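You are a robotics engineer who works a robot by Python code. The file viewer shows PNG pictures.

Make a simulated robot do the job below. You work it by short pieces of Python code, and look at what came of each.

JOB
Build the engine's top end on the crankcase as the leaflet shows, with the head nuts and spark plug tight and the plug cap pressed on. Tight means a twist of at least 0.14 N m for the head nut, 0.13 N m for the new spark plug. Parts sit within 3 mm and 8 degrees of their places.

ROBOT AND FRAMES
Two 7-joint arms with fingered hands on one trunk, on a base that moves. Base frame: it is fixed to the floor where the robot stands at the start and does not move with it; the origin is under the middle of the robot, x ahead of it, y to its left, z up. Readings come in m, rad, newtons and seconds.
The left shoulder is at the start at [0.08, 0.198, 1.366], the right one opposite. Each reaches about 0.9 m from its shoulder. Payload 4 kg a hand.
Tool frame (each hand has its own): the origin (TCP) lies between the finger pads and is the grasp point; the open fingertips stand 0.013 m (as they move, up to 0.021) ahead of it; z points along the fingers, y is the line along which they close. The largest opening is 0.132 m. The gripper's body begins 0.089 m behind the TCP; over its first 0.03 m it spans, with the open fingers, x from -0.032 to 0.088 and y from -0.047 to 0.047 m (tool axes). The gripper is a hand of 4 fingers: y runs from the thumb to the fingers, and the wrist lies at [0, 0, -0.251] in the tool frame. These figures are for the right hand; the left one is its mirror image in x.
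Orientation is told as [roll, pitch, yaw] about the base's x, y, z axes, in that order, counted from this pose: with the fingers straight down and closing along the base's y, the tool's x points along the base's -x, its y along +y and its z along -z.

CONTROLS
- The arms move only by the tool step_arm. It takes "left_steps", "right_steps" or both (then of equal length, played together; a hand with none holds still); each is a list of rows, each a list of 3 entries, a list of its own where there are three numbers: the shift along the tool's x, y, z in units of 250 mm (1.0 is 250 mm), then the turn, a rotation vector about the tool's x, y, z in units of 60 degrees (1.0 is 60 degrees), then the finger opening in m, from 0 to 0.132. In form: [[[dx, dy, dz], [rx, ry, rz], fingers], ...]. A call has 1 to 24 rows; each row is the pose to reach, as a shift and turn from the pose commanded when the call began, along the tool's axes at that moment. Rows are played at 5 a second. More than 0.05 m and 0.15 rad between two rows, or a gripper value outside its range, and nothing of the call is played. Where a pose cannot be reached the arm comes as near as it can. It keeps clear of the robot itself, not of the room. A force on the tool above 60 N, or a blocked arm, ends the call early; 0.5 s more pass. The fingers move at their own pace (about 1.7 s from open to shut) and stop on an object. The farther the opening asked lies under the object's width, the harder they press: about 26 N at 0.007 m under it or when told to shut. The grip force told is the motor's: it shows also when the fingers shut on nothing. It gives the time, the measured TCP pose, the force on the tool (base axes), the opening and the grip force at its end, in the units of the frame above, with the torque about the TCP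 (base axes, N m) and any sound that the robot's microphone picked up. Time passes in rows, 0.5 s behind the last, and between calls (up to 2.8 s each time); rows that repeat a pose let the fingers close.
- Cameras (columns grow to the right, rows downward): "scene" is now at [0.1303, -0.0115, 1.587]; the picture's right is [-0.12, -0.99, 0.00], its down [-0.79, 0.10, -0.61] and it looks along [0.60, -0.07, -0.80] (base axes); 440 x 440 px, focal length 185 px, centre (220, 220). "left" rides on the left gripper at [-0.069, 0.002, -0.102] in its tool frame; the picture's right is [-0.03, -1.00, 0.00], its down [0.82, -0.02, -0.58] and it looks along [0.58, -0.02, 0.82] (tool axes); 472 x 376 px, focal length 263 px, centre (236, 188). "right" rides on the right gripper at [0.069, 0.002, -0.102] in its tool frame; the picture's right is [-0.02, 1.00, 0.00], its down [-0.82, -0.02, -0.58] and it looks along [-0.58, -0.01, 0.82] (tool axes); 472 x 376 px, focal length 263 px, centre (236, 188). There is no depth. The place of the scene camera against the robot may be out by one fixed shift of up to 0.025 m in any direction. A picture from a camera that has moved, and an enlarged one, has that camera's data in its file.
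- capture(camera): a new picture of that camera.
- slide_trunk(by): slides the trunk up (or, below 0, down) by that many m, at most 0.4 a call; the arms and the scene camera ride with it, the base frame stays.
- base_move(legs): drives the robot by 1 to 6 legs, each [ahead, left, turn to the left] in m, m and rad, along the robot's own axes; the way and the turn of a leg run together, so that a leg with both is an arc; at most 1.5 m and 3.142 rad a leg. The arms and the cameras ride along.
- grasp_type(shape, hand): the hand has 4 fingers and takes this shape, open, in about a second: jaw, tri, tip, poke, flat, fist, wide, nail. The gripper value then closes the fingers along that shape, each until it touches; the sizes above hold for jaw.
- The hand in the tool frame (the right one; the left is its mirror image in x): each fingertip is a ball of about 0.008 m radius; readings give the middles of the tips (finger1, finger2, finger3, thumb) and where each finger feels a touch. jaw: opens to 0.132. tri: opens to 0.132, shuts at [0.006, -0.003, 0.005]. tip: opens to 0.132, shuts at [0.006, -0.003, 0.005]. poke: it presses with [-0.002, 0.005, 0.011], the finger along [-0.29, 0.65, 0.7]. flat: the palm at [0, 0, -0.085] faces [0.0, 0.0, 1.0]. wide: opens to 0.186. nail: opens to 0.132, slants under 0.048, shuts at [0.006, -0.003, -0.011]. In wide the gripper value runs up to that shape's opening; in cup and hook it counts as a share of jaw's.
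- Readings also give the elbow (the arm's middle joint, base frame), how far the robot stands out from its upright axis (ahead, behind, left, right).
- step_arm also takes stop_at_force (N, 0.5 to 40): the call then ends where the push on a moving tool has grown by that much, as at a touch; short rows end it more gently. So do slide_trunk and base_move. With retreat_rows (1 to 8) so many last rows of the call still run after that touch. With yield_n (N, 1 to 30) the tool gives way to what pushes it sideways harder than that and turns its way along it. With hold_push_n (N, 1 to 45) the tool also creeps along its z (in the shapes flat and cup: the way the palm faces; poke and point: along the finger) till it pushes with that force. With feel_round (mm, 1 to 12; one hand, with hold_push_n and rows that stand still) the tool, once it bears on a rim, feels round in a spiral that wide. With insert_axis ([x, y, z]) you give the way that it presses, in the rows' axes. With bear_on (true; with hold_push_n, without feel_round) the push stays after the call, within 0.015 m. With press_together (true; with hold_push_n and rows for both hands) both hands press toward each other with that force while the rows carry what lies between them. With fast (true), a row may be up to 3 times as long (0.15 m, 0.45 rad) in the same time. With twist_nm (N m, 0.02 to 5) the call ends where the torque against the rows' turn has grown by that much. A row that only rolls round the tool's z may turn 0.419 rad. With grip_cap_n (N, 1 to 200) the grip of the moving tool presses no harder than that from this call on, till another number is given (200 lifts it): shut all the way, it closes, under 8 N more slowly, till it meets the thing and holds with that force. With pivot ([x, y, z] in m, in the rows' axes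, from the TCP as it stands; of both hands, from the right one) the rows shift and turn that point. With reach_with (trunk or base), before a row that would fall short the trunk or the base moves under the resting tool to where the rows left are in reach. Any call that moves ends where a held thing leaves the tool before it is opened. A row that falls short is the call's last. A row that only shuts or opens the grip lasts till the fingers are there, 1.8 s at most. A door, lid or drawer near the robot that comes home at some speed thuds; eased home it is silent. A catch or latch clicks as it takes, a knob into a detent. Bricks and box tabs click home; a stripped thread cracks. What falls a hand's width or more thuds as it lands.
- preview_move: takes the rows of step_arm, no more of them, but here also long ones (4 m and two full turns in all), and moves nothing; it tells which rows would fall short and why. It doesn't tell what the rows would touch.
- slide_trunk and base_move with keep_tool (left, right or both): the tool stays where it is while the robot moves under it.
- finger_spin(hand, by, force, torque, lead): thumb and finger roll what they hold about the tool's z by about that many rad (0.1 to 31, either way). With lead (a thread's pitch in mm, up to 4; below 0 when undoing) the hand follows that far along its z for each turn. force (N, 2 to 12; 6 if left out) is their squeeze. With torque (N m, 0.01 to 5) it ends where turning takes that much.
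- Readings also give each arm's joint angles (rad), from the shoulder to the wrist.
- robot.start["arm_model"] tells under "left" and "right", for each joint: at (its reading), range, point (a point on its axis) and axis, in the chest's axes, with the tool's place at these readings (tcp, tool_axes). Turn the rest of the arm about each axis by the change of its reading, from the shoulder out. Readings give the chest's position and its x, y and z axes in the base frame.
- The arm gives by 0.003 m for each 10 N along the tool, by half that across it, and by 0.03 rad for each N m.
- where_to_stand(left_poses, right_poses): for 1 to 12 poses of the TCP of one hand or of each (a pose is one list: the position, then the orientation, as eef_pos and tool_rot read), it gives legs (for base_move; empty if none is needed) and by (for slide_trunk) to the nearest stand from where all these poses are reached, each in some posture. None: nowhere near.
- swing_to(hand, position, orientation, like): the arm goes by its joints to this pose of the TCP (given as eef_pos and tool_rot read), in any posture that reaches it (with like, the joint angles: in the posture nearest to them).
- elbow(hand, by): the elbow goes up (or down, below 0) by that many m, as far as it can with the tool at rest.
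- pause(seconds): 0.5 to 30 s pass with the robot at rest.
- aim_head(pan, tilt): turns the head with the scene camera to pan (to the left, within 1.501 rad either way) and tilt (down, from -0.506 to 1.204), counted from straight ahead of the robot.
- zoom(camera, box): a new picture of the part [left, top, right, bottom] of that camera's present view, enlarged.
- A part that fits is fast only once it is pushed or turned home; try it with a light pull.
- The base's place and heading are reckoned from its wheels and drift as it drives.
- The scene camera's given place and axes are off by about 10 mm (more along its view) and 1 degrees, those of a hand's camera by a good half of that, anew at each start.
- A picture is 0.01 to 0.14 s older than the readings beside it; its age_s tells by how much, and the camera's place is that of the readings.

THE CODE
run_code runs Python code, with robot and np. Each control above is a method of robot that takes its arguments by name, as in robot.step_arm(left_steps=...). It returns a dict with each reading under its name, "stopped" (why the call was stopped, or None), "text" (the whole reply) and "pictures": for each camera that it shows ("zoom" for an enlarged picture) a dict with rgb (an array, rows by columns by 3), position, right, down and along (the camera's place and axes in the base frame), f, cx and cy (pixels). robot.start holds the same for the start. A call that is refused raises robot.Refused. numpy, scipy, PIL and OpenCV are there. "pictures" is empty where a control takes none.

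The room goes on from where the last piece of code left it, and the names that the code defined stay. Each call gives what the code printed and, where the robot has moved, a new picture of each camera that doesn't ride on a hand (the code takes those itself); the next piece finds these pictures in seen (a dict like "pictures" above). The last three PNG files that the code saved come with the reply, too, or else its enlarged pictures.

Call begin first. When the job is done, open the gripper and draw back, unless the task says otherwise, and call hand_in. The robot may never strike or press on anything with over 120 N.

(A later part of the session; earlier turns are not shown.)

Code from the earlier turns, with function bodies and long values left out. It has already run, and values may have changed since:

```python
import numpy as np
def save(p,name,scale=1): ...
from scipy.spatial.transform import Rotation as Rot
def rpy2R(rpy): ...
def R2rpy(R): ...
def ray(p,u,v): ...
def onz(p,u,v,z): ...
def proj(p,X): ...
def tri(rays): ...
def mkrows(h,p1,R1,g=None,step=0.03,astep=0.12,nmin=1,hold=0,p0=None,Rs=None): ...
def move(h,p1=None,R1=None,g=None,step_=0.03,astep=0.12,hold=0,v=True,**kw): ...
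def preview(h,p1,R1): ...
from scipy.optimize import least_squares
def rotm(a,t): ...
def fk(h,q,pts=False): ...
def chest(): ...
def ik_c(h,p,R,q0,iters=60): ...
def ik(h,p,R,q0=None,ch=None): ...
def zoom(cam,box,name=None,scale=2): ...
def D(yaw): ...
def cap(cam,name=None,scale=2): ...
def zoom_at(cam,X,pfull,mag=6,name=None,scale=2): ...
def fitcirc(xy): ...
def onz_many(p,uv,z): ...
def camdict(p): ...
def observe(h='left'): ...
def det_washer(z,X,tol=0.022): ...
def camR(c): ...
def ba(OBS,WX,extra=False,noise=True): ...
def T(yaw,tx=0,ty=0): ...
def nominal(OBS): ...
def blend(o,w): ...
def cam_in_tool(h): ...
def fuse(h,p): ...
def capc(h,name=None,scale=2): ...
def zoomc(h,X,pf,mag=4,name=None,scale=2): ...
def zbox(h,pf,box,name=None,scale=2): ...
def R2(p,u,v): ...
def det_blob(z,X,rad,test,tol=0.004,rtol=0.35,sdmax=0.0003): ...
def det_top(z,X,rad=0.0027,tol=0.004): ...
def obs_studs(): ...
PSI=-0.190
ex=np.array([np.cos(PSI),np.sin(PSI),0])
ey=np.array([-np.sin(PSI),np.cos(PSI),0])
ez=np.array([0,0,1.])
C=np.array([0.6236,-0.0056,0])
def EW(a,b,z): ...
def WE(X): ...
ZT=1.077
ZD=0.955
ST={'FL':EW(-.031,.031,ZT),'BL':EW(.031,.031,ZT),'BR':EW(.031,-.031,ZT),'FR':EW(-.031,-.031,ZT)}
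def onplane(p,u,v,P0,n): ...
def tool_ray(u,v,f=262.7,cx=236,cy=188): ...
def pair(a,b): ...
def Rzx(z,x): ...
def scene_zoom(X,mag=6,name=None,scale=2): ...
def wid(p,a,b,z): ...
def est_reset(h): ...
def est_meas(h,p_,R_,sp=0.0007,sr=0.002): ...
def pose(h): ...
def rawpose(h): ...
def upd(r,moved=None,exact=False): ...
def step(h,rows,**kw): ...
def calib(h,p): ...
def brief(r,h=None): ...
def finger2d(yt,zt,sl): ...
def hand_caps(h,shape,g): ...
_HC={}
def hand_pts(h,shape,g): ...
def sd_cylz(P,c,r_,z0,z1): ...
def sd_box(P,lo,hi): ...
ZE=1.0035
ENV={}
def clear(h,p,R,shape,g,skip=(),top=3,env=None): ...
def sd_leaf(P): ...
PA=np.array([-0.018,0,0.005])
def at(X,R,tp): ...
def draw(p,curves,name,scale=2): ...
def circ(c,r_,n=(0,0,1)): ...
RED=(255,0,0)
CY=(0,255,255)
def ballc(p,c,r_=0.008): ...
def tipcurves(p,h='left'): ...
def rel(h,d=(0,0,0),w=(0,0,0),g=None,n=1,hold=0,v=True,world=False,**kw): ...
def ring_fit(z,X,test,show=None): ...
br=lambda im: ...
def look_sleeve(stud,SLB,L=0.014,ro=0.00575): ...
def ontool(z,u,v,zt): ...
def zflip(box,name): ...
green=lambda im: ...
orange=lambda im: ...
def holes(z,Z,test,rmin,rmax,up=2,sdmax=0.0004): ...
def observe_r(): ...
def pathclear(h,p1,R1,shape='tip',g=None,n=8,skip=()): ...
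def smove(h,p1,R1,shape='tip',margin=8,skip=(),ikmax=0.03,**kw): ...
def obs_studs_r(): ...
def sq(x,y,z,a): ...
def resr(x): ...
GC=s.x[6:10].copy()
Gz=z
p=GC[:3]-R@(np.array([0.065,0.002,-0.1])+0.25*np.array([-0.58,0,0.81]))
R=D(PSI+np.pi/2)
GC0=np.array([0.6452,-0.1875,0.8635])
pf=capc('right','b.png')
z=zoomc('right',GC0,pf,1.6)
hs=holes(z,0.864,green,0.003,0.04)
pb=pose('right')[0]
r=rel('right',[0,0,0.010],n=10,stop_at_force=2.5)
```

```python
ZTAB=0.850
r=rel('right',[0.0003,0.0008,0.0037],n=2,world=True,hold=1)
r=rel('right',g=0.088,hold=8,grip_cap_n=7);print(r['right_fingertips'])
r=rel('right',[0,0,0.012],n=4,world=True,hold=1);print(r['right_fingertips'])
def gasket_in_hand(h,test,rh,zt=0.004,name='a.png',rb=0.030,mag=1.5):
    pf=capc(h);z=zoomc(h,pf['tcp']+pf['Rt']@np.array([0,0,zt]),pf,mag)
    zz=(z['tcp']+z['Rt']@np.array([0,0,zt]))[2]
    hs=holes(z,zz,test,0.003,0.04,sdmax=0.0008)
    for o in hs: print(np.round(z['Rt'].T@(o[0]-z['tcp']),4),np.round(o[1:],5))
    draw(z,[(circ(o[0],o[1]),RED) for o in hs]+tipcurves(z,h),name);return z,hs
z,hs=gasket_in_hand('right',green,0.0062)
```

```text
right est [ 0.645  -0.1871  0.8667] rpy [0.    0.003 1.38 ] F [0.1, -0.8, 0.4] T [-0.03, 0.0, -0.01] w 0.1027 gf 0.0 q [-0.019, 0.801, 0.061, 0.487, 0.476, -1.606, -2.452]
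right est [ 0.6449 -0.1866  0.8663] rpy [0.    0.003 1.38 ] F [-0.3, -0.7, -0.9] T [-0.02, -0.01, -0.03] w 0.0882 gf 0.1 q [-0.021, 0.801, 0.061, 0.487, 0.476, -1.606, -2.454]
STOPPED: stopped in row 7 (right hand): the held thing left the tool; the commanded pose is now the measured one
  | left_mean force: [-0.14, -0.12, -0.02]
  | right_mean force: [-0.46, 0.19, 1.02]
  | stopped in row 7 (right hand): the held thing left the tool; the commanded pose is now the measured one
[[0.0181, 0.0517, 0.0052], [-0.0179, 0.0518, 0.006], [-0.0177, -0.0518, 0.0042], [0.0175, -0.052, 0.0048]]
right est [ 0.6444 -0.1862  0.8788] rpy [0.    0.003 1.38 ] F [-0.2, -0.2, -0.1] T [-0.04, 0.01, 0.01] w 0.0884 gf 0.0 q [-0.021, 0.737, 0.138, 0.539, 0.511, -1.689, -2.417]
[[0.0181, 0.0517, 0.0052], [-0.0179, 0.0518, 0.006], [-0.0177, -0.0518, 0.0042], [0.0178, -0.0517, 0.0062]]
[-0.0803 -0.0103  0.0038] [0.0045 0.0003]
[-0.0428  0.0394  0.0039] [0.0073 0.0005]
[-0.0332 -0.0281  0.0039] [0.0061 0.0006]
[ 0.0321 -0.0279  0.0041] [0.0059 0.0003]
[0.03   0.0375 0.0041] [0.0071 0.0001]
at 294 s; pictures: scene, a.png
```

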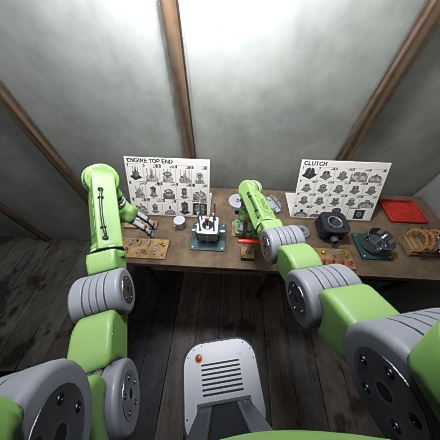

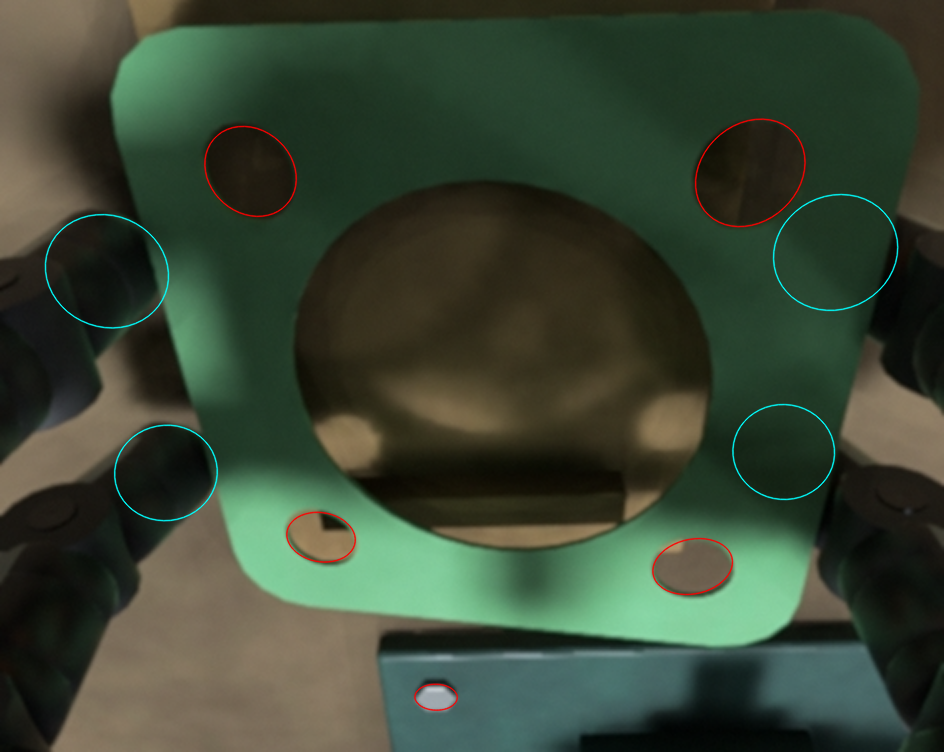

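```python
pf=capc('right','b.png')
r=rel('right',[0,0,-0.0145],n=10,world=True,stop_at_force=3)
rows=[[[0,0,0],[0,0,0],float(g)] for g in np.linspace(0.092,0.106,12)]
r=step('right',rows);brief(r,'right')
z,hs=gasket_in_hand('right',green,0.0062,zt=pose('right')[0][2]-0.864)
```

```text
right est [ 0.6444 -0.1859  0.8645] rpy [0.    0.003 1.38 ] F [-0.6, 0.2, 1.2] T [-0.04, -0.03, 0.02] w 0.0885 gf 0.1 q [-0.021, 0.806, 0.056, 0.478, 0.469, -1.593, -2.457]
  | right_touch: [-, -, -, [0.0177, -0.0461, 0.0093]]
right est [ 0.6444 -0.1858  0.8646] rpy [0.    0.003 1.38 ] F [-0.9, -0.7, 0.3] T [0.01, 0.01, 0.01] w 0.1063 gf 0.0 q [-0.021, 0.805, 0.056, 0.478, 0.471, -1.593, -2.456]
  | left_mean force: [0.06, 0.02, 0.05]
  | right_mean force: [0.13, 0.03, 0.07]
[-0.0291 -0.0308  0.0005] [0.0053 0.0004]
[-0.0299  0.0309  0.0005] [0.0054 0.0003]
[0.0021 0.0003 0.0006] [0.0298 0.0003]
[ 0.0331 -0.0302  0.0007] [0.0059 0.0002]
[0.0322 0.0316 0.0006] [0.0058 0.0001]
at 299 s; pictures: scene, b.png, a.png
```

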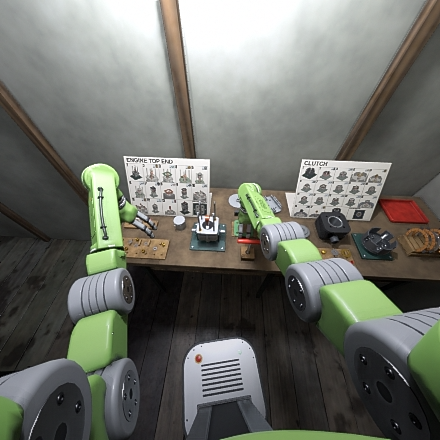

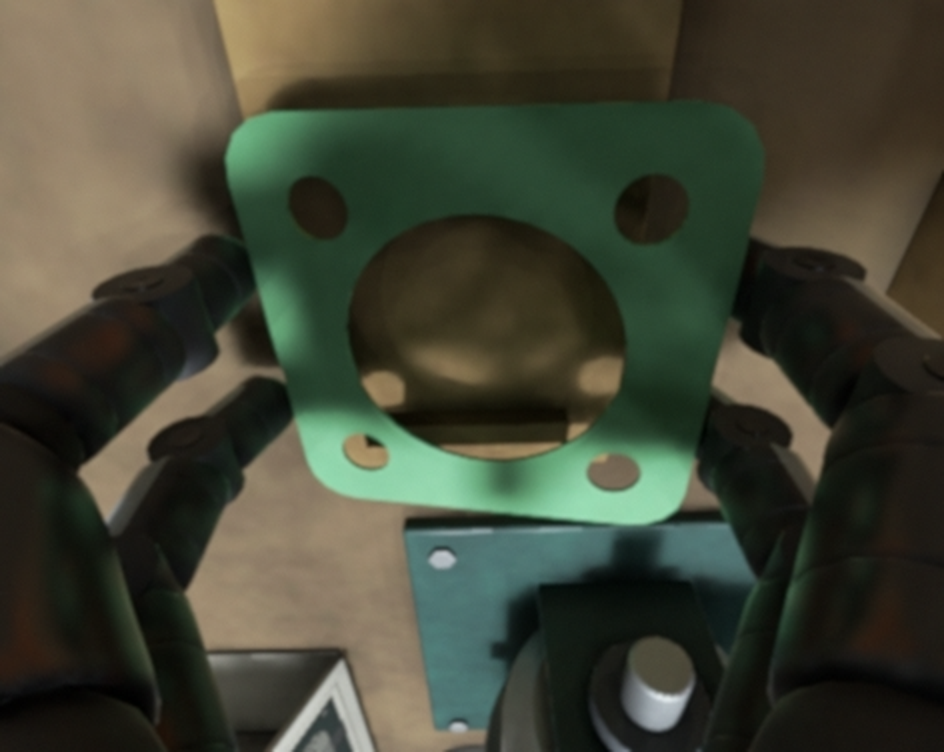

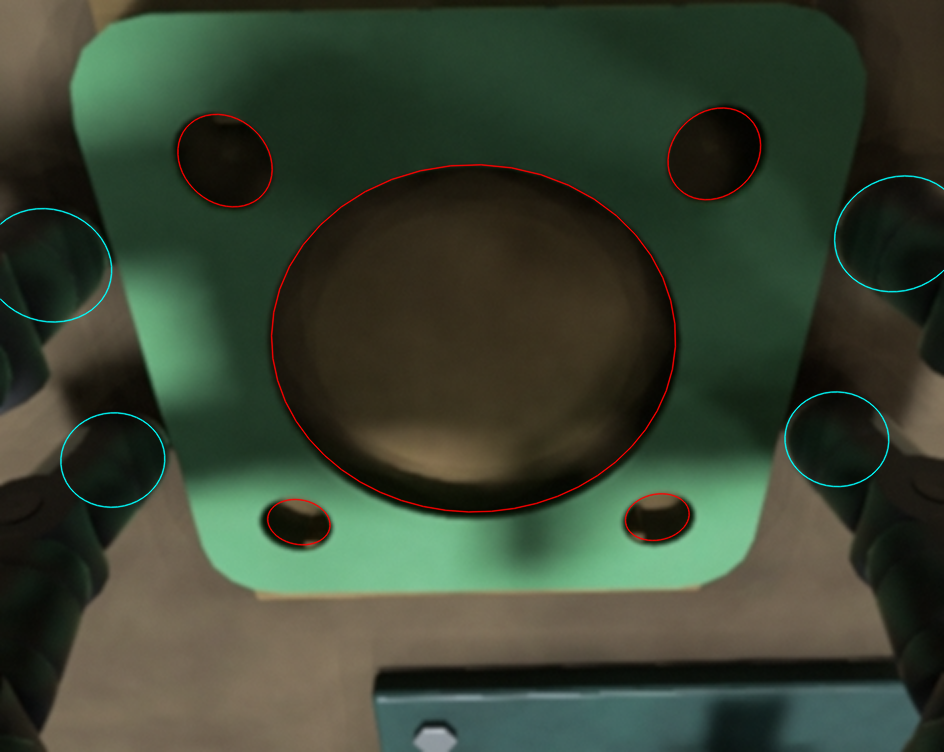

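```python
r=rel('right',[0.002,0.0003,0.0],g=0.098,hold=4)
r=rel('right',g=0.092,hold=5,grip_cap_n=4);print(r['right_fingertips'])
z,hs=gasket_in_hand('right',green,0.0062,zt=pose('right')[0][2]-0.864)
```

```text
right est [ 0.6438 -0.1879  0.8644] rpy [-0.     0.002  1.38 ] F [0.5, -0.3, -0.3] T [0.01, -0.02, -0.03] w 0.0975 gf 0.1 q [-0.017, 0.798, 0.061, 0.485, 0.473, -1.599, -2.459]
  | left_mean force: [-0.09, 0.03, -0.04]
  | right_mean force: [0.05, -0.05, 1.41]
right est [ 0.6436 -0.1878  0.8644] rpy [-0.     0.002  1.38 ] F [0.1, -0.2, 2.1] T [-0.02, 0.1, 0.0] w 0.0925 gf 0.8 q [-0.017, 0.796, 0.063, 0.487, 0.475, -1.6, -2.457]
  | left_mean force: [-0.24, -0.01, -0.03]
  | right_mean force: [0.31, -0.07, 1.0]
  | right_touch: [[0.0176, 0.054, 0.0104], -, [-0.0192, -0.0484, 0.0039], [0.0176, -0.0477, -0.0005]]
[[0.0179, 0.0536, 0.0057], [-0.0182, 0.0538, 0.005], [-0.0182, -0.0538, 0.0056], [0.018, -0.0546, 0.0067]]
[-0.0935 -0.1     0.0002] [0.0031 0.0005]
[-0.0329 -0.031   0.0004] [0.0052 0.0003]
[-0.0344  0.032   0.0004] [0.0055 0.0002]
[-0.0009  0.0004  0.0004] [0.0302 0.0004]
[ 0.0306 -0.0305  0.0005] [0.0059 0.0002]
[0.0299 0.0315 0.0005] [0.0059 0.0001]
at 302 s; pictures: scene, a.png
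```

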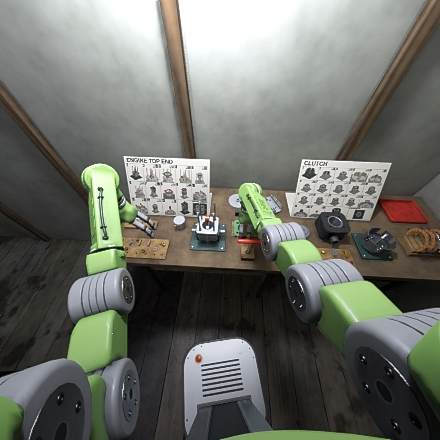

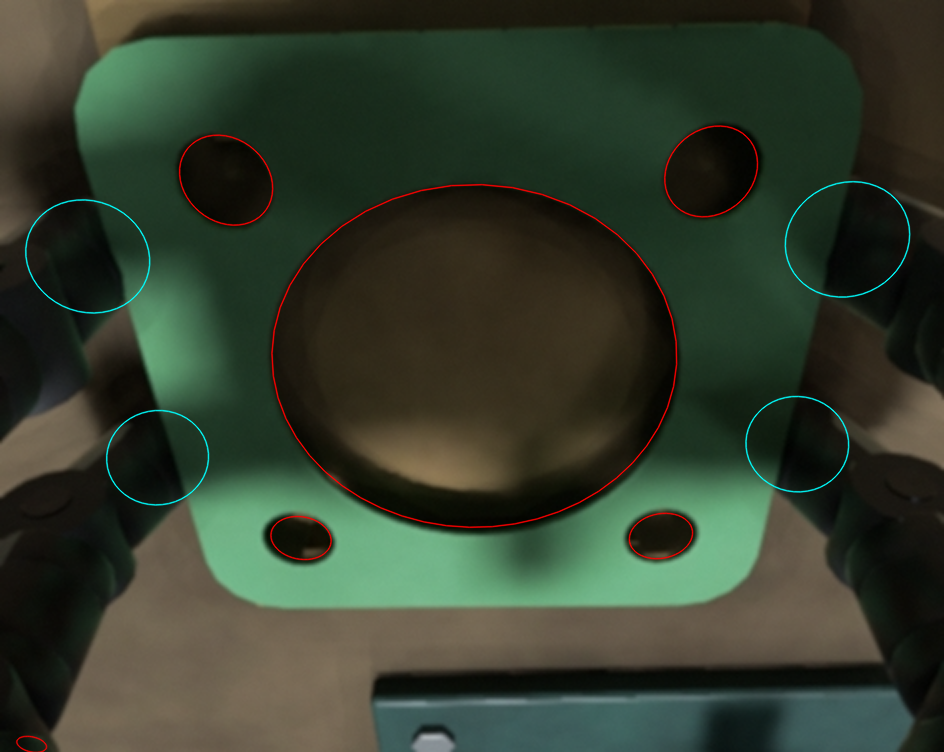

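```python
r=rel('right',[0,0,0.016],n=8,world=True,hold=2)
def fit_square(z,hs,zt):
    # hs: small-hole detections; fit full pose of 62 mm square in tool frame
    obs=[]
    for o in hs:
        t=z['Rt'].T@(o[0]-z['tcp'])
        if o[1]<0.01 and 0.018<abs(t[0])<0.045 and 0.018<abs(t[1])<0.045: obs.append((np.array([np.sign(t[0])*.031,np.sign(t[1])*.031,0]),proj(z,o[0])[0]))
    def res(x):
        Rg=Rot.from_rotvec(x[3:]).as_matrix()
        return np.concatenate([proj(z,z['tcp']+z['Rt']@(x[:3]+Rg@m))[0]-uv for m,uv in obs]+[x[3:5]*3])
    s=least_squares(res,[0,0,zt,0,0,0],x_scale=1e-3);print('n',len(obs),'pose in tool',s.x,'res px',np.round(np.abs(s.fun).max(),2));return s.x
z,hs=gasket_in_hand('right',green,0.0062,zt=0.0)
gp=fit_square(z,hs,0)
```

```text
right est [ 0.644  -0.188   0.8804] rpy [-0.     0.003  1.38 ] F [0.1, 0.6, -0.2] T [0.02, 0.01, 0.02] w 0.0908 gf 0.3 q [-0.016, 0.735, 0.143, 0.538, 0.511, -1.691, -2.421]
  | left_mean force: [0.3, -0.39, 0.14]
  | right_mean force: [0.0, 0.01, 0.16]
  | right_touch: [[0.0177, 0.0484, -0.0023], -, -, [0.0179, -0.0476, -0.0001]]
[-0.0753 -0.009  -0.0002] [0.0044 0.0003]
[-0.0339 -0.0315 -0.0001] [0.0062 0.0001]
[-0.0357  0.0325 -0.0001] [0.0062 0.0002]
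[-0.0022  0.0006 -0.    ] [0.0312 0.0005]
[ 0.0304 -0.0305  0.0001] [0.006  0.0001]
[0.0298 0.0322 0.0001] [0.0061 0.0001]
n 4 pose in tool [-0.0005  0.0005 -0.0022 -0.0248 -0.037   0.0035] res px 0.23
at 304 s; pictures: scene, a.png
```

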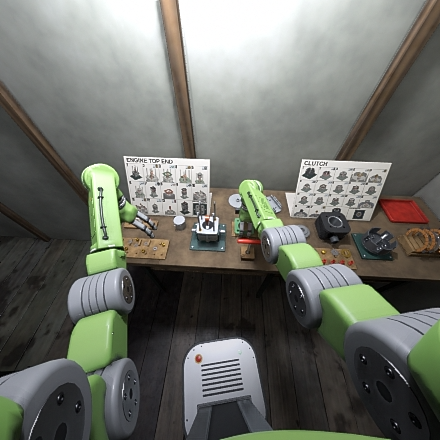

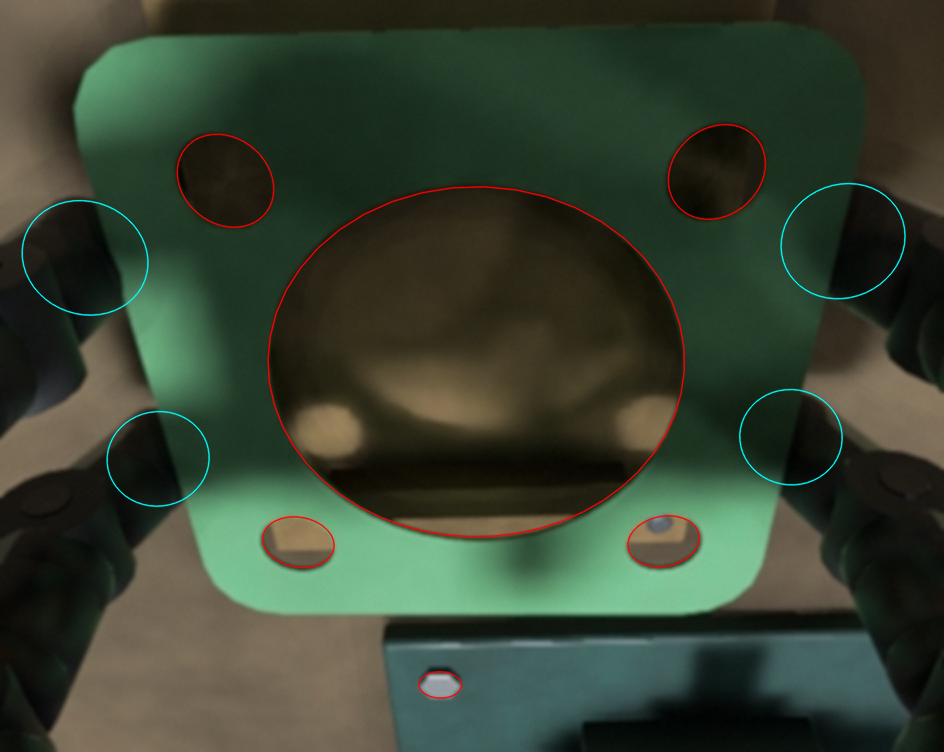

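```python
OFFR=np.array([0.0003,0.0007,0.0004])
def hand_for(Xobj,Robj,gp):
    Rg=Rot.from_rotvec(gp[3:]).as_matrix();R=Robj@Rg.T;return np.array(Xobj)-R@gp[:3],R
Rob=D(PSI+np.pi/2)
move('right',[0.635,-0.18,1.105],Rob,step_=0.012,v=False)
p,R=hand_for(EW(0,0,ZT+0.022)+OFFR,Rob,gp)
r=move('right',p,R,step_=0.012)
z,hs=gasket_in_hand('right',green,0.0062,zt=-0.002)
gp=fit_square(z,hs,0)
draw(z,[(circ(X+OFFR,0.0029),RED) for X in ST.values()],'a.png')
scene_zoom(EW(0,0,ZT),6,'b.png')
```

```text
right est [ 0.6237 -0.007   1.0981] rpy [-0.025  0.034  1.387] F [0.2, 0.3, 0.0] T [0.0, 0.02, -0.03] w 0.0914 gf 0.6 q [-0.356, 0.625, 0.782, 0.487, 0.874, -2.412, -1.698]
  | right_touch: [[0.0177, 0.0483, -0.0024], -, -, [0.0178, -0.0477, -0.0005]]
[-0.0313 -0.0305 -0.0023] [0.0062 0.0001]
[-0.0317  0.0316 -0.0039] [0.0066 0.0002]
[-0.0009  0.0006 -0.002 ] [0.0304 0.0007]
[ 0.0301 -0.0301 -0.0002] [0.0057 0.0008]
[ 0.0302  0.0318 -0.0018] [0.0062 0.0002]
n 4 pose in tool [-0.0008  0.0007 -0.0019 -0.0246 -0.0306  0.0037] res px 0.62
at 313 s; pictures: scene, a.png, b.png
```

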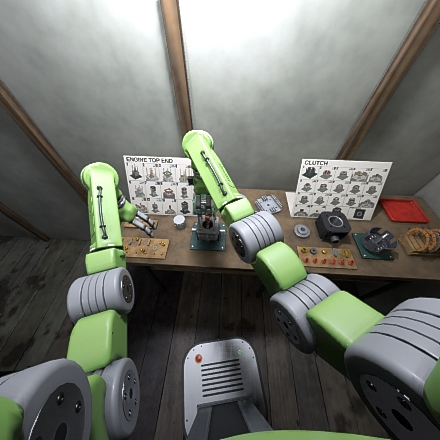

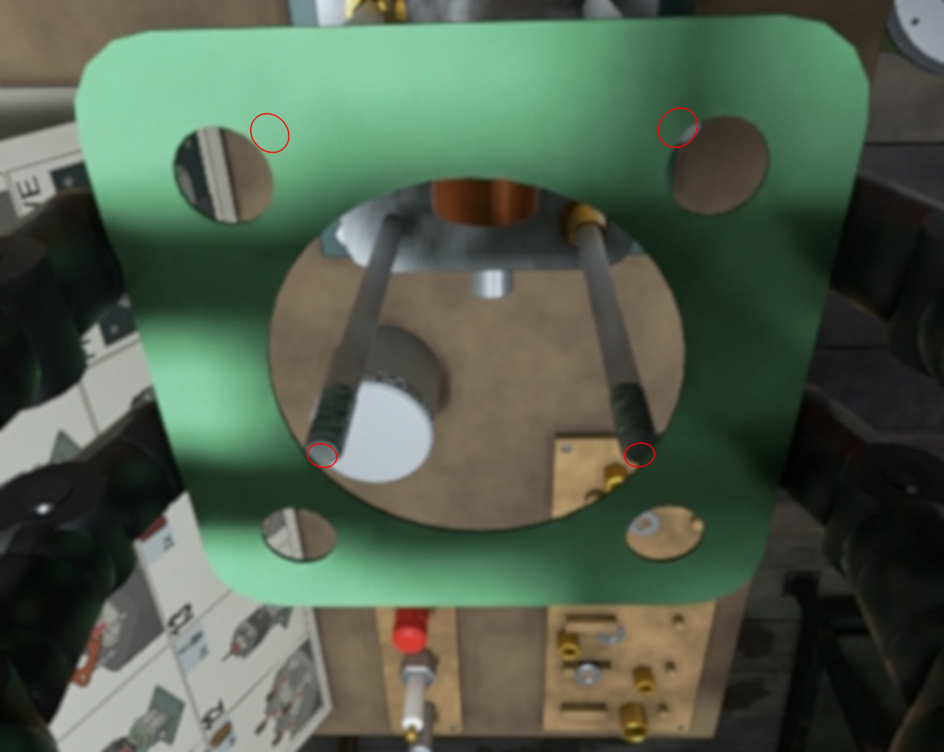

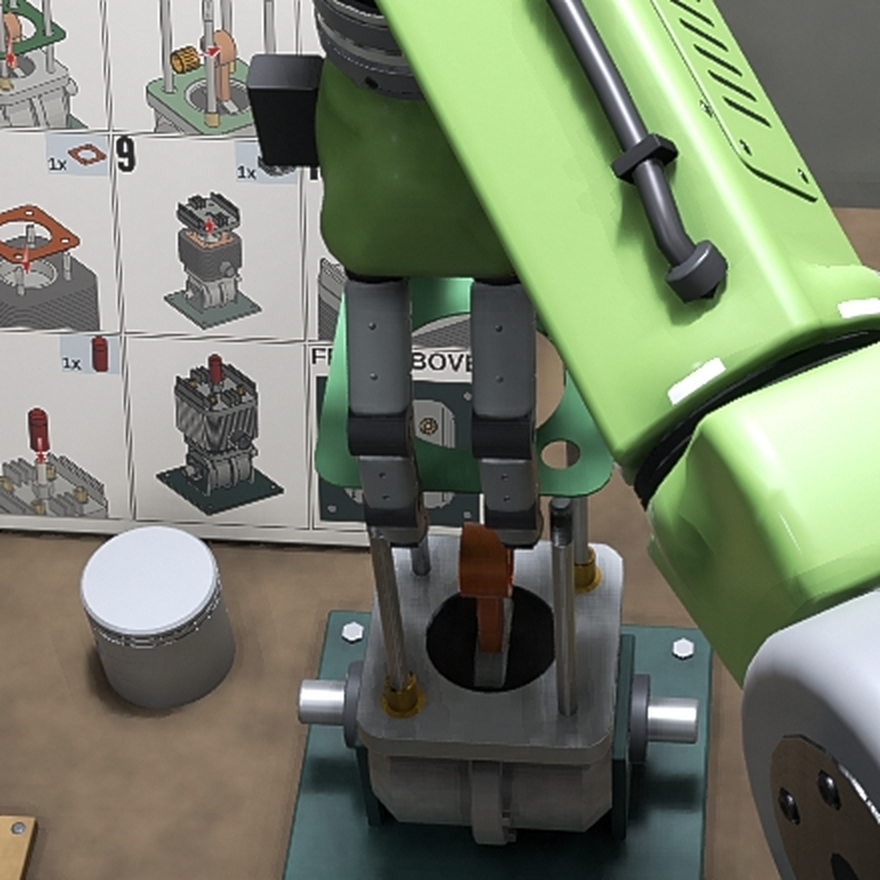

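```python
p,R=hand_for(EW(0,0,ZT+0.004)+OFFR,Rob,gp);r=move('right',p,R,step_=0.005,v=False)
p,R=hand_for(EW(0,0,ZT-0.006)+OFFR,Rob,gp);r=move('right',p,R,step_=0.001,stop_at_force=2)
pf=capc('right');z=zoomc('right',EW(0,0,ZT),pf,1.5)
cw=z['tcp']+z['Rt']@gp[:3]
draw(z,[(circ(X+OFFR,0.0029),RED) for X in ST.values()]+[(circ(X,0.0062),CY) for X in sq(*cw,PSI)],'a.png')
```

```text
right est [ 0.6246 -0.0063  1.0694] rpy [-0.024  0.032  1.383] F [-0.5, 0.1, -0.4] T [0.04, 0.0, -0.02] w 0.0914 gf 1.0 q [-0.358, 0.618, 0.707, 0.52, 0.813, -2.325, -1.749]
  | right_touch: [[0.0182, 0.0476, -0.0029], -, -, [0.0181, -0.0487, -0.0009]]
at 316 s; pictures: scene, a.png
```

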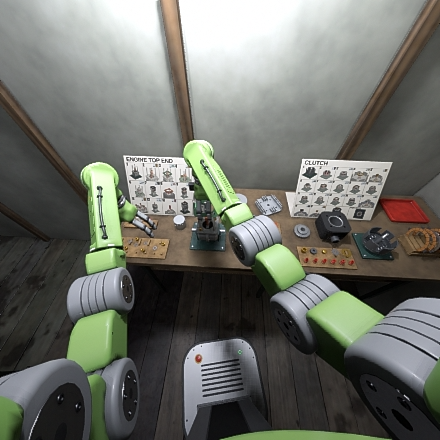

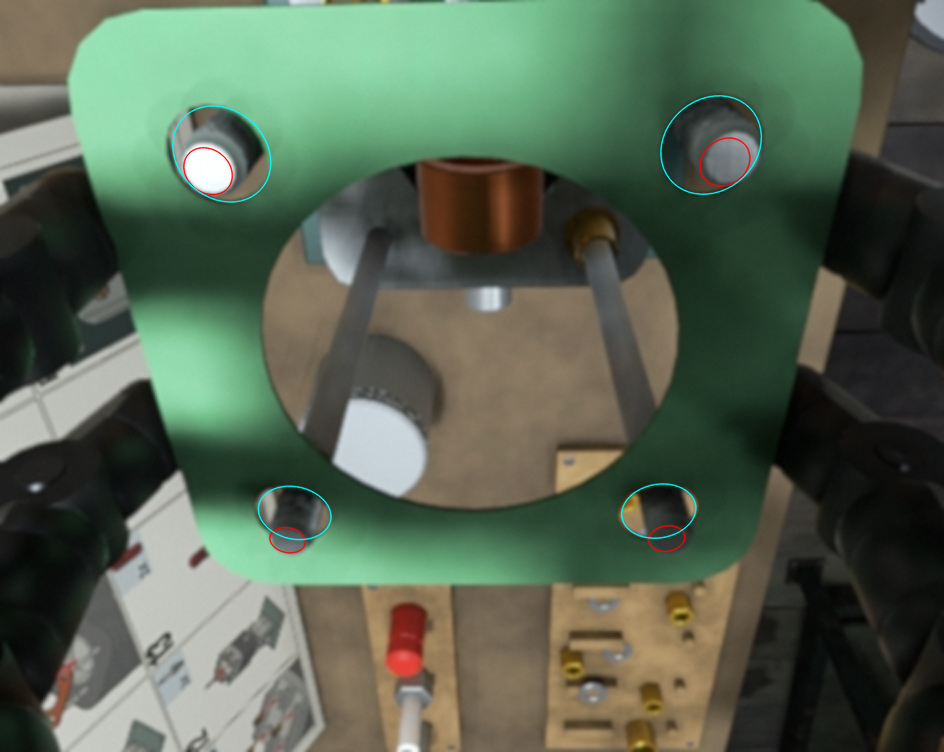

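```python
for zz in (1.01,1.0,0.998,0.995): 
    p,R=hand_for(EW(0,0,zz)+OFFR,Rob,gp);print(zz,clear('right',p,R,'jaw',0.092))
p,R=hand_for(EW(0,0,1.008)+OFFR,Rob,gp);r=move('right',p,R,step_=0.004,stop_at_force=2.5)
p,R=hand_for(EW(0,0,0.999)+OFFR,Rob,gp);r=move('right',p,R,step_=0.001,stop_at_force=2.5)
pf=capc('right');z=zoomc('right',EW(0,0,0.995),pf,1.5)
cw=z['tcp']+z['Rt']@gp[:3]
draw(z,[(circ(X,0.0062),CY) for X in sq(*cw,PSI)]+[(circ(X,0.004),RED) for X in sq(*(EW(0,0,cw[2])+OFFR),PSI)],'a.png')
```

```text
1.01 [(5.7, 'studBL', 'prox'), (6.2, 'studFL', 'prox'), (8.9, 'studFR', 'prox')]
1.0 [(0.8, 'studBL', 'prox'), (1.6, 'studFL', 'prox'), (5.1, 'studBR', 'prox')]
0.998 [(-0.1, 'studBL', 'prox'), (0.7, 'studFL', 'prox'), (4.3, 'studBR', 'prox')]
0.995 [(-1.3, 'studBL', 'prox'), (-0.5, 'studFL', 'prox'), (3.5, 'studBR', 'prox')]
right est [ 0.6244 -0.0057  1.0064] rpy [-0.024  0.03   1.383] F [-0.1, -0.6, 0.1] T [0.01, 0.0, -0.01] w 0.0914 gf 0.6 q [-0.356, 0.614, 0.552, 0.559, 0.698, -2.129, -1.868]
  | right_touch: [[0.0184, 0.0483, -0.0028], -, -, [0.0176, -0.0478, -0.0011]]
right est [ 0.6245 -0.0064  0.9979] rpy [-0.024  0.029  1.383] F [1.1, -1.2, 1.7] T [0.1, -0.07, 0.02] w 0.0914 gf 0.9 q [-0.353, 0.613, 0.538, 0.564, 0.688, -2.105, -1.883]
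  | right_touch: [[0.018, 0.0478, -0.0033], [-0.0256, 0.0319, -0.0803], [-0.0264, -0.033, -0.0788], [0.0179, -0.0481, -0.0015]]
at 322 s; pictures: scene, a.png
```

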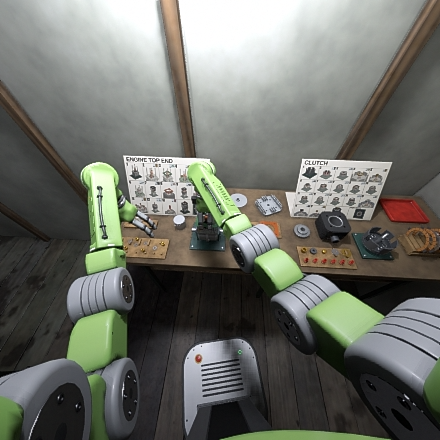

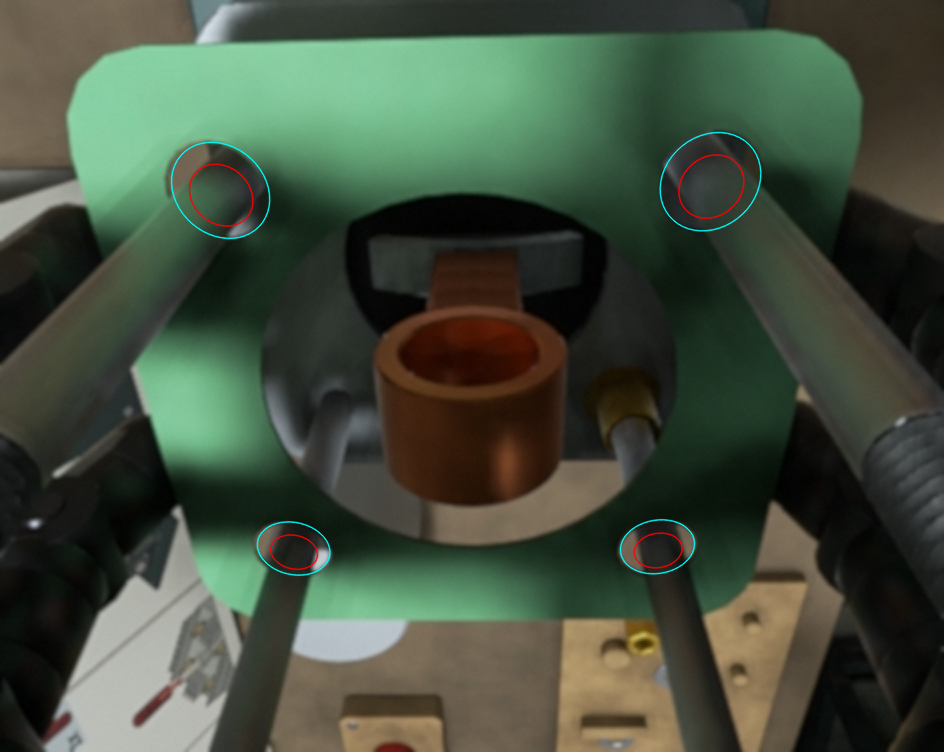

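```python
r=rel('right',[0.0002,0.0002,0.0012],world=True,hold=1)
r=rel('right',g=0.115,hold=4)
pf=capc('right');z=zoomc('right',EW(0,0,0.96),pf,1.8)
draw(z,[(circ(X,0.0062),CY) for X in sq(*(EW(0,0,ZD+0.0015)+OFFR),PSI)],'a.png')
r=rel('right',[0,0,0.11],n=12,world=True)
pf=capc('right');z=zoomc('right',EW(0,0,0.96),pf,3,'b.png')
```

```text
right est [ 0.6247 -0.0064  0.9991] rpy [-0.024  0.027  1.383] F [-1.6, -2.6, 0.6] T [0.17, -0.12, 0.05] w 0.0914 gf 0.6 q [-0.353, 0.614, 0.536, 0.564, 0.686, -2.103, -1.885]
  | right_touch: [[0.0184, 0.0482, -0.0034], [-0.0264, 0.0323, -0.0801], [-0.0258, -0.0328, -0.079], [0.0185, -0.0478, -0.0013]]
right est [ 0.6248 -0.0066  0.9991] rpy [-0.024  0.026  1.382] F [0.1, -2.5, 0.8] T [0.18, -0.05, 0.02] w 0.1158 gf 0.0 q [-0.353, 0.614, 0.536, 0.564, 0.688, -2.103, -1.885]
  | left_mean force: [0.1, -0.02, 0.06]
  | right_mean force: [-0.97, -1.97, 0.46]
  | right_touch: [-, [-0.0266, 0.0327, -0.0798], [-0.0263, -0.033, -0.078], -]
right est [ 0.6251 -0.0058  1.1092] rpy [-0.024  0.026  1.381] F [-0.1, -0.7, 0.4] T [-0.01, 0.01, 0.05] w 0.1155 gf 0.0 q [-0.356, 0.649, 0.803, 0.459, 0.902, -2.442, -1.669]
at 327 s; pictures: scene, a.png, b.png
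```

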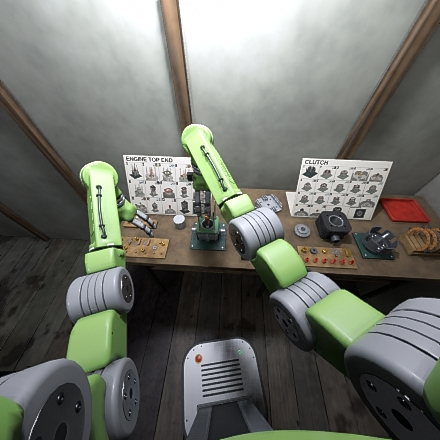

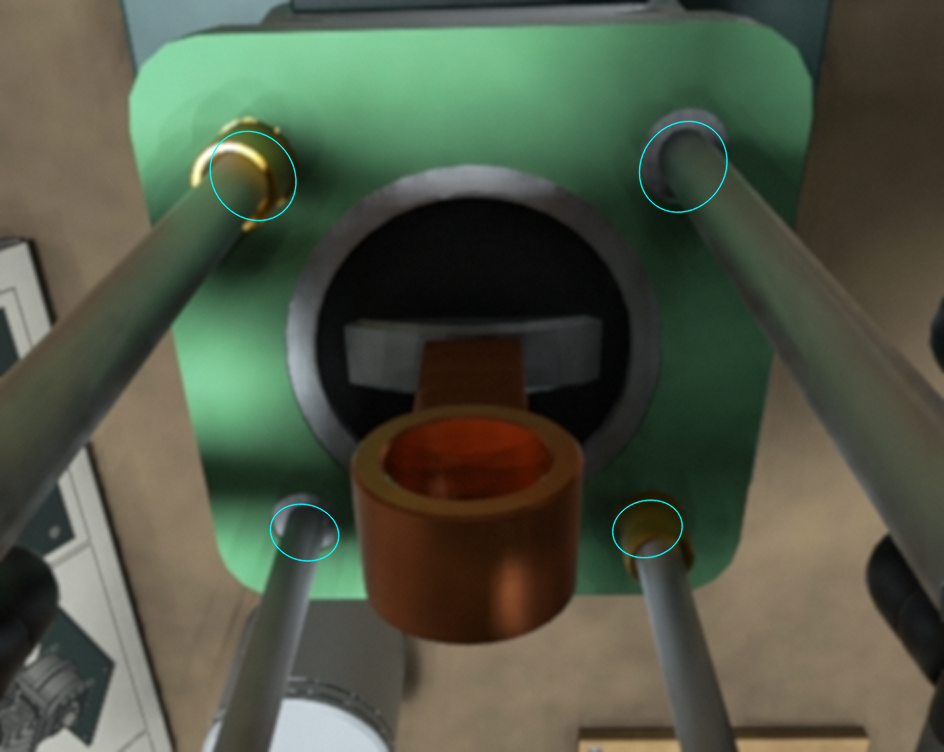

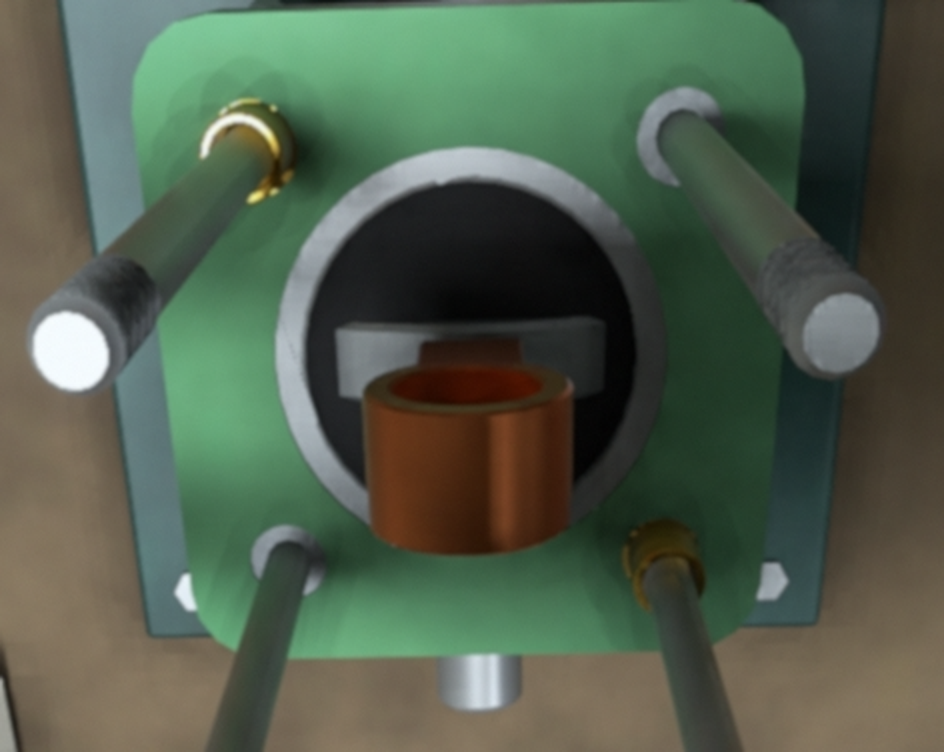

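```python
r=move('right',[0.56,-0.26,1.10],D(0.3),v=False)
ENV['deck']=lambda P: sd_box(WE(P),[-.048,-.048,0.85],[.048,.048,ZD+0.002])
ENV['table']=lambda P: sd_box(WE(P),[-.16,-1.2,0.82],[.36,.46,ZTAB])
_hc0=hand_caps
def hand_caps(h,shape,g):
    c=_hc0(h,shape,g)
    c.append((np.array([-0.045,0,-0.118]),np.array([-0.045,0,-0.14]),0.018,'box'));return c
_HC.clear()
def Rins(alpha,phi):
    # inward direction -ey equals tool (sin a,0,cos a); phi=0: pinch axis along ex
    yv=np.cos(phi)*ex+np.sin(phi)*ez;a=-ey;b=np.cross(yv,a)
    zt=np.cos(alpha)*a-np.sin(alpha)*b;xt=np.sin(alpha)*a+np.cos(alpha)*b
    return np.array([xt,yv,zt]).T
ENG={k:ENV[k] for k in ENV if k.startswith('stud') or k in('deck','crank','eye','shank','slBR','slFL','piston','wrench','leaflet','table')}
res=[]
for pn,tp in (('A',PA),('B',np.array([0.018,0,0.005]))):
  for al in np.radians(np.arange(-140,141,10)):
    for ph in np.radians(np.arange(-180,180,10)):
        R=Rins(al,ph)
        if R[2,2]>0.1: continue
        cl=[clear('left',at(EW(0,yy,ZE),R,tp),R,'tip',0.0165,env=ENG,top=1)[0] for yy in (0.025,0.021,0.0175)]
        res.append((min(c[0] for c in cl),pn,round(np.degrees(al)),round(np.degrees(ph)),np.round(WE(C+R[:,2]),2),cl))
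res.sort(key=lambda a:-a[0])
for a in res[:45]: print(a)
```

```text
(-0.7, 'A', 10, -120, array([ 0.15, -0.98, -0.09]), [(-0.5, 'studFL', 'dist'), (-0.4, 'studFL', 'mid'), (-0.7, 'studFL', 'mid')])
(-0.7, 'A', 10, 120, array([-0.15, -0.98, -0.09]), [(-0.5, 'studBL', 'dist'), (-0.4, 'studBL', 'mid'), (-0.7, 'studBL', 'mid')])
(-0.7, 'B', -10, -60, array([-0.15, -0.98, -0.09]), [(-0.5, 'studBL', 'dist'), (-0.4, 'studBL', 'mid'), (-0.7, 'studBL', 'mid')])
(-0.7, 'B', -10, 60, array([ 0.15, -0.98, -0.09]), [(-0.5, 'studFL', 'dist'), (-0.4, 'studFL', 'mid'), (-0.7, 'studFL', 'mid')])
(-1.4, 'A', -110, -40, array([-0.6 ,  0.34, -0.72]), [(-1.4, 'studBL', 'dist'), (2.5, 'studBL', 'dist'), (1.1, 'eye', 'dist')])
(-1.4, 'A', -110, 40, array([ 0.6 ,  0.34, -0.72]), [(-1.4, 'studFL', 'dist'), (2.5, 'studFL', 'dist'), (1.1, 'eye', 'dist')])
(-1.4, 'B', 110, -140, array([ 0.6 ,  0.34, -0.72]), [(-1.4, 'studFL', 'dist'), (2.5, 'studFL', 'dist'), (1.1, 'eye', 'dist')])
(-1.4, 'B', 110, 140, array([-0.6 ,  0.34, -0.72]), [(-1.4, 'studBL', 'dist'), (2.5, 'studBL', 'dist'), (1.1, 'eye', 'dist')])
(-1.6, 'A', -110, -30, array([-0.47,  0.34, -0.81]), [(-1.6, 'studBL', 'dist'), (2.2, 'studBL', 'dist'), (1.1, 'eye', 'dist')])
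(-1.6, 'A', -110, 30, array([ 0.47,  0.34, -0.81]), [(-1.6, 'studFL', 'dist'), (2.2, 'studFL', 'dist'), (1.1, 'eye', 'dist')])
(-1.6, 'B', 110, -150, array([ 0.47,  0.34, -0.81]), [(-1.6, 'studFL', 'dist'), (2.2, 'studFL', 'dist'), (1.1, 'eye', 'dist')])
(-1.6, 'B', 110, 150, array([-0.47,  0.34, -0.81]), [(-1.6, 'studBL', 'dist'), (2.2, 'studBL', 'dist'), (1.1, 'eye', 'dist')])
(-1.9, 'A', -110, 0, array([ 0.  ,  0.34, -0.94]), [(-1.9, 'studBL', 'mid'), (-1.6, 'studBL', 'prox'), (-1.4, 'studBL', 'mid')])
(-1.9, 'B', 110, -180, array([ 0.  ,  0.34, -0.94]), [(-1.9, 'studBL', 'mid'), (-1.6, 'studBL', 'prox'), (-1.4, 'studBL', 'mid')])
(-2.3, 'A', 0, -120, array([ 0., -1.,  0.]), [(-2.3, 'studFL', 'dist'), (-0.7, 'studFL', 'dist'), (0.7, 'studFL', 'dist')])
(-2.3, 'A', 0, 120, array([ 0., -1.,  0.]), [(-2.3, 'studBL', 'dist'), (-0.7, 'studBL', 'dist'), (0.7, 'studBL', 'dist')])
(-2.3, 'B', 0, -60, array([ 0., -1.,  0.]), [(-2.3, 'studBL', 'dist'), (-0.7, 'studBL', 'dist'), (0.7, 'studBL', 'dist')])
(-2.3, 'B', 0, 60, array([ 0., -1.,  0.]), [(-2.3, 'studFL', 'dist'), (-0.7, 'studFL', 'dist'), (0.7, 'studFL', 'dist')])
(-2.9, 'A', 0, -130, array([ 0., -1.,  0.]), [(-2.9, 'studFL', 'dist'), (-1.0, 'studFL', 'dist'), (-2.3, 'studBL', 'mid')])
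(-2.9, 'A', 0, 130, array([ 0., -1.,  0.]), [(-2.9, 'studBL', 'dist'), (-1.0, 'studBL', 'dist'), (-2.3, 'studBL', 'mid')])
(-2.9, 'B', 0, -50, array([ 0., -1.,  0.]), [(-2.9, 'studBL', 'dist'), (-1.0, 'studBL', 'dist'), (-2.3, 'studBL', 'mid')])
(-2.9, 'B', 0, 50, array([ 0., -1.,  0.]), [(-2.9, 'studFL', 'dist'), (-1.0, 'studFL', 'dist'), (-2.3, 'studBL', 'mid')])
(-3.4, 'A', -110, -50, array([-0.72,  0.34, -0.6 ]), [(-2.3, 'studBL', 'prox'), (-3.3, 'studBL', 'prox'), (-3.4, 'studBL', 'prox')])
(-3.4, 'A', -110, 50, array([ 0.72,  0.34, -0.6 ]), [(-2.3, 'studFL', 'prox'), (-3.3, 'studFL', 'prox'), (-3.4, 'studFL', 'prox')])
(-3.4, 'B', 110, -130, array([ 0.72,  0.34, -0.6 ]), [(-2.3, 'studFL', 'prox'), (-3.3, 'studFL', 'prox'), (-3.4, 'studFL', 'prox')])
(-3.4, 'B', 110, 130, array([-0.72,  0.34, -0.6 ]), [(-2.3, 'studBL', 'prox'), (-3.3, 'studBL', 'prox'), (-3.4, 'studBL', 'prox')])
(-3.5, 'A', -120, -40, array([-0.56,  0.5 , -0.66]), [(-3.3, 'studBR', 'palm'), (-3.5, 'studBR', 'palm'), (-2.8, 'studBR', 'palm')])
(-3.5, 'A', -120, 40, array([ 0.56,  0.5 , -0.66]), [(-3.3, 'studFR', 'palm'), (-3.5, 'studFR', 'palm'), (-2.8, 'studFR', 'palm')])
(-3.5, 'B', 120, -140, array([ 0.56,  0.5 , -0.66]), [(-3.3, 'studFR', 'palm'), (-3.5, 'studFR', 'palm'), (-2.8, 'studFR', 'palm')])
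(-3.5, 'B', 120, 140, array([-0.56,  0.5 , -0.66]), [(-3.3, 'studBR', 'palm'), (-3.5, 'studBR', 'palm'), (-2.8, 'studBR', 'palm')])
(-3.6, 'A', -110, 80, array([ 0.93,  0.34, -0.16]), [(-1.3, 'deck', 'mid'), (-1.3, 'deck', 'mid'), (-3.6, 'studFL', 'mid')])
(-3.6, 'B', 110, -100, array([ 0.93,  0.34, -0.16]), [(-1.3, 'deck', 'mid'), (-1.3, 'deck', 'mid'), (-3.6, 'studFL', 'mid')])
(-3.7, 'A', -100, -30, array([-0.49,  0.17, -0.85]), [(-3.7, 'studBL', 'dist'), (0.0, 'studBL', 'mid'), (1.1, 'eye', 'dist')])
(-3.7, 'A', -100, 30, array([ 0.49,  0.17, -0.85]), [(-3.7, 'studFL', 'dist'), (0.0, 'studFL', 'mid'), (1.1, 'eye', 'dist')])
(-3.7, 'A', 20, -120, array([ 0.3 , -0.94, -0.17]), [(-1.6, 'studFL', 'mid'), (-1.9, 'studFL', 'mid'), (-3.7, 'studFL', 'mid')])
(-3.7, 'A', 20, 120, array([-0.3 , -0.94, -0.17]), [(-1.6, 'studBL', 'mid'), (-1.9, 'studBL', 'mid'), (-3.7, 'studBL', 'mid')])
(-3.7, 'A', 100, -150, array([ 0.49,  0.17, -0.85]), [(-3.7, 'studFL', 'dist'), (-1.7, 'studBR', 'prox'), (-3.6, 'studFR', 'mid')])
(-3.7, 'A', 100, 150, array([-0.49,  0.17, -0.85]), [(-3.7, 'studBL', 'dist'), (-1.7, 'studFR', 'prox'), (-3.6, 'studBR', 'mid')])
(-3.7, 'B', -100, -30, array([-0.49,  0.17, -0.85]), [(-3.7, 'studBL', 'dist'), (-1.7, 'studFR', 'prox'), (-3.6, 'studBR', 'mid')])
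(-3.7, 'B', -100, 30, array([ 0.49,  0.17, -0.85]), [(-3.7, 'studFL', 'dist'), (-1.7, 'studBR', 'prox'), (-3.6, 'studFR', 'mid')])
(-3.7, 'B', -20, -60, array([-0.3 , -0.94, -0.17]), [(-1.6, 'studBL', 'mid'), (-1.9, 'studBL', 'mid'), (-3.7, 'studBL', 'mid')])
(-3.7, 'B', -20, 60, array([ 0.3 , -0.94, -0.17]), [(-1.6, 'studFL', 'mid'), (-1.9, 'studFL', 'mid'), (-3.7, 'studFL', 'mid')])
(-3.7, 'B', 100, -150, array([ 0.49,  0.17, -0.85]), [(-3.7, 'studFL', 'dist'), (0.0, 'studFL', 'mid'), (1.1, 'eye', 'dist')])
(-3.7, 'B', 100, 150, array([-0.49,  0.17, -0.85]), [(-3.7, 'studBL', 'dist'), (0.0, 'studBL', 'mid'), (1.1, 'eye', 'dist')])
(-3.8, 'A', -140, -50, array([-0.49,  0.77, -0.41]), [(-2.2, 'studBR', 'palm'), (-1.0, 'studBL', 'dist'), (-3.8, 'studBL', 'dist')])
at 330 s; pictures: scene
```

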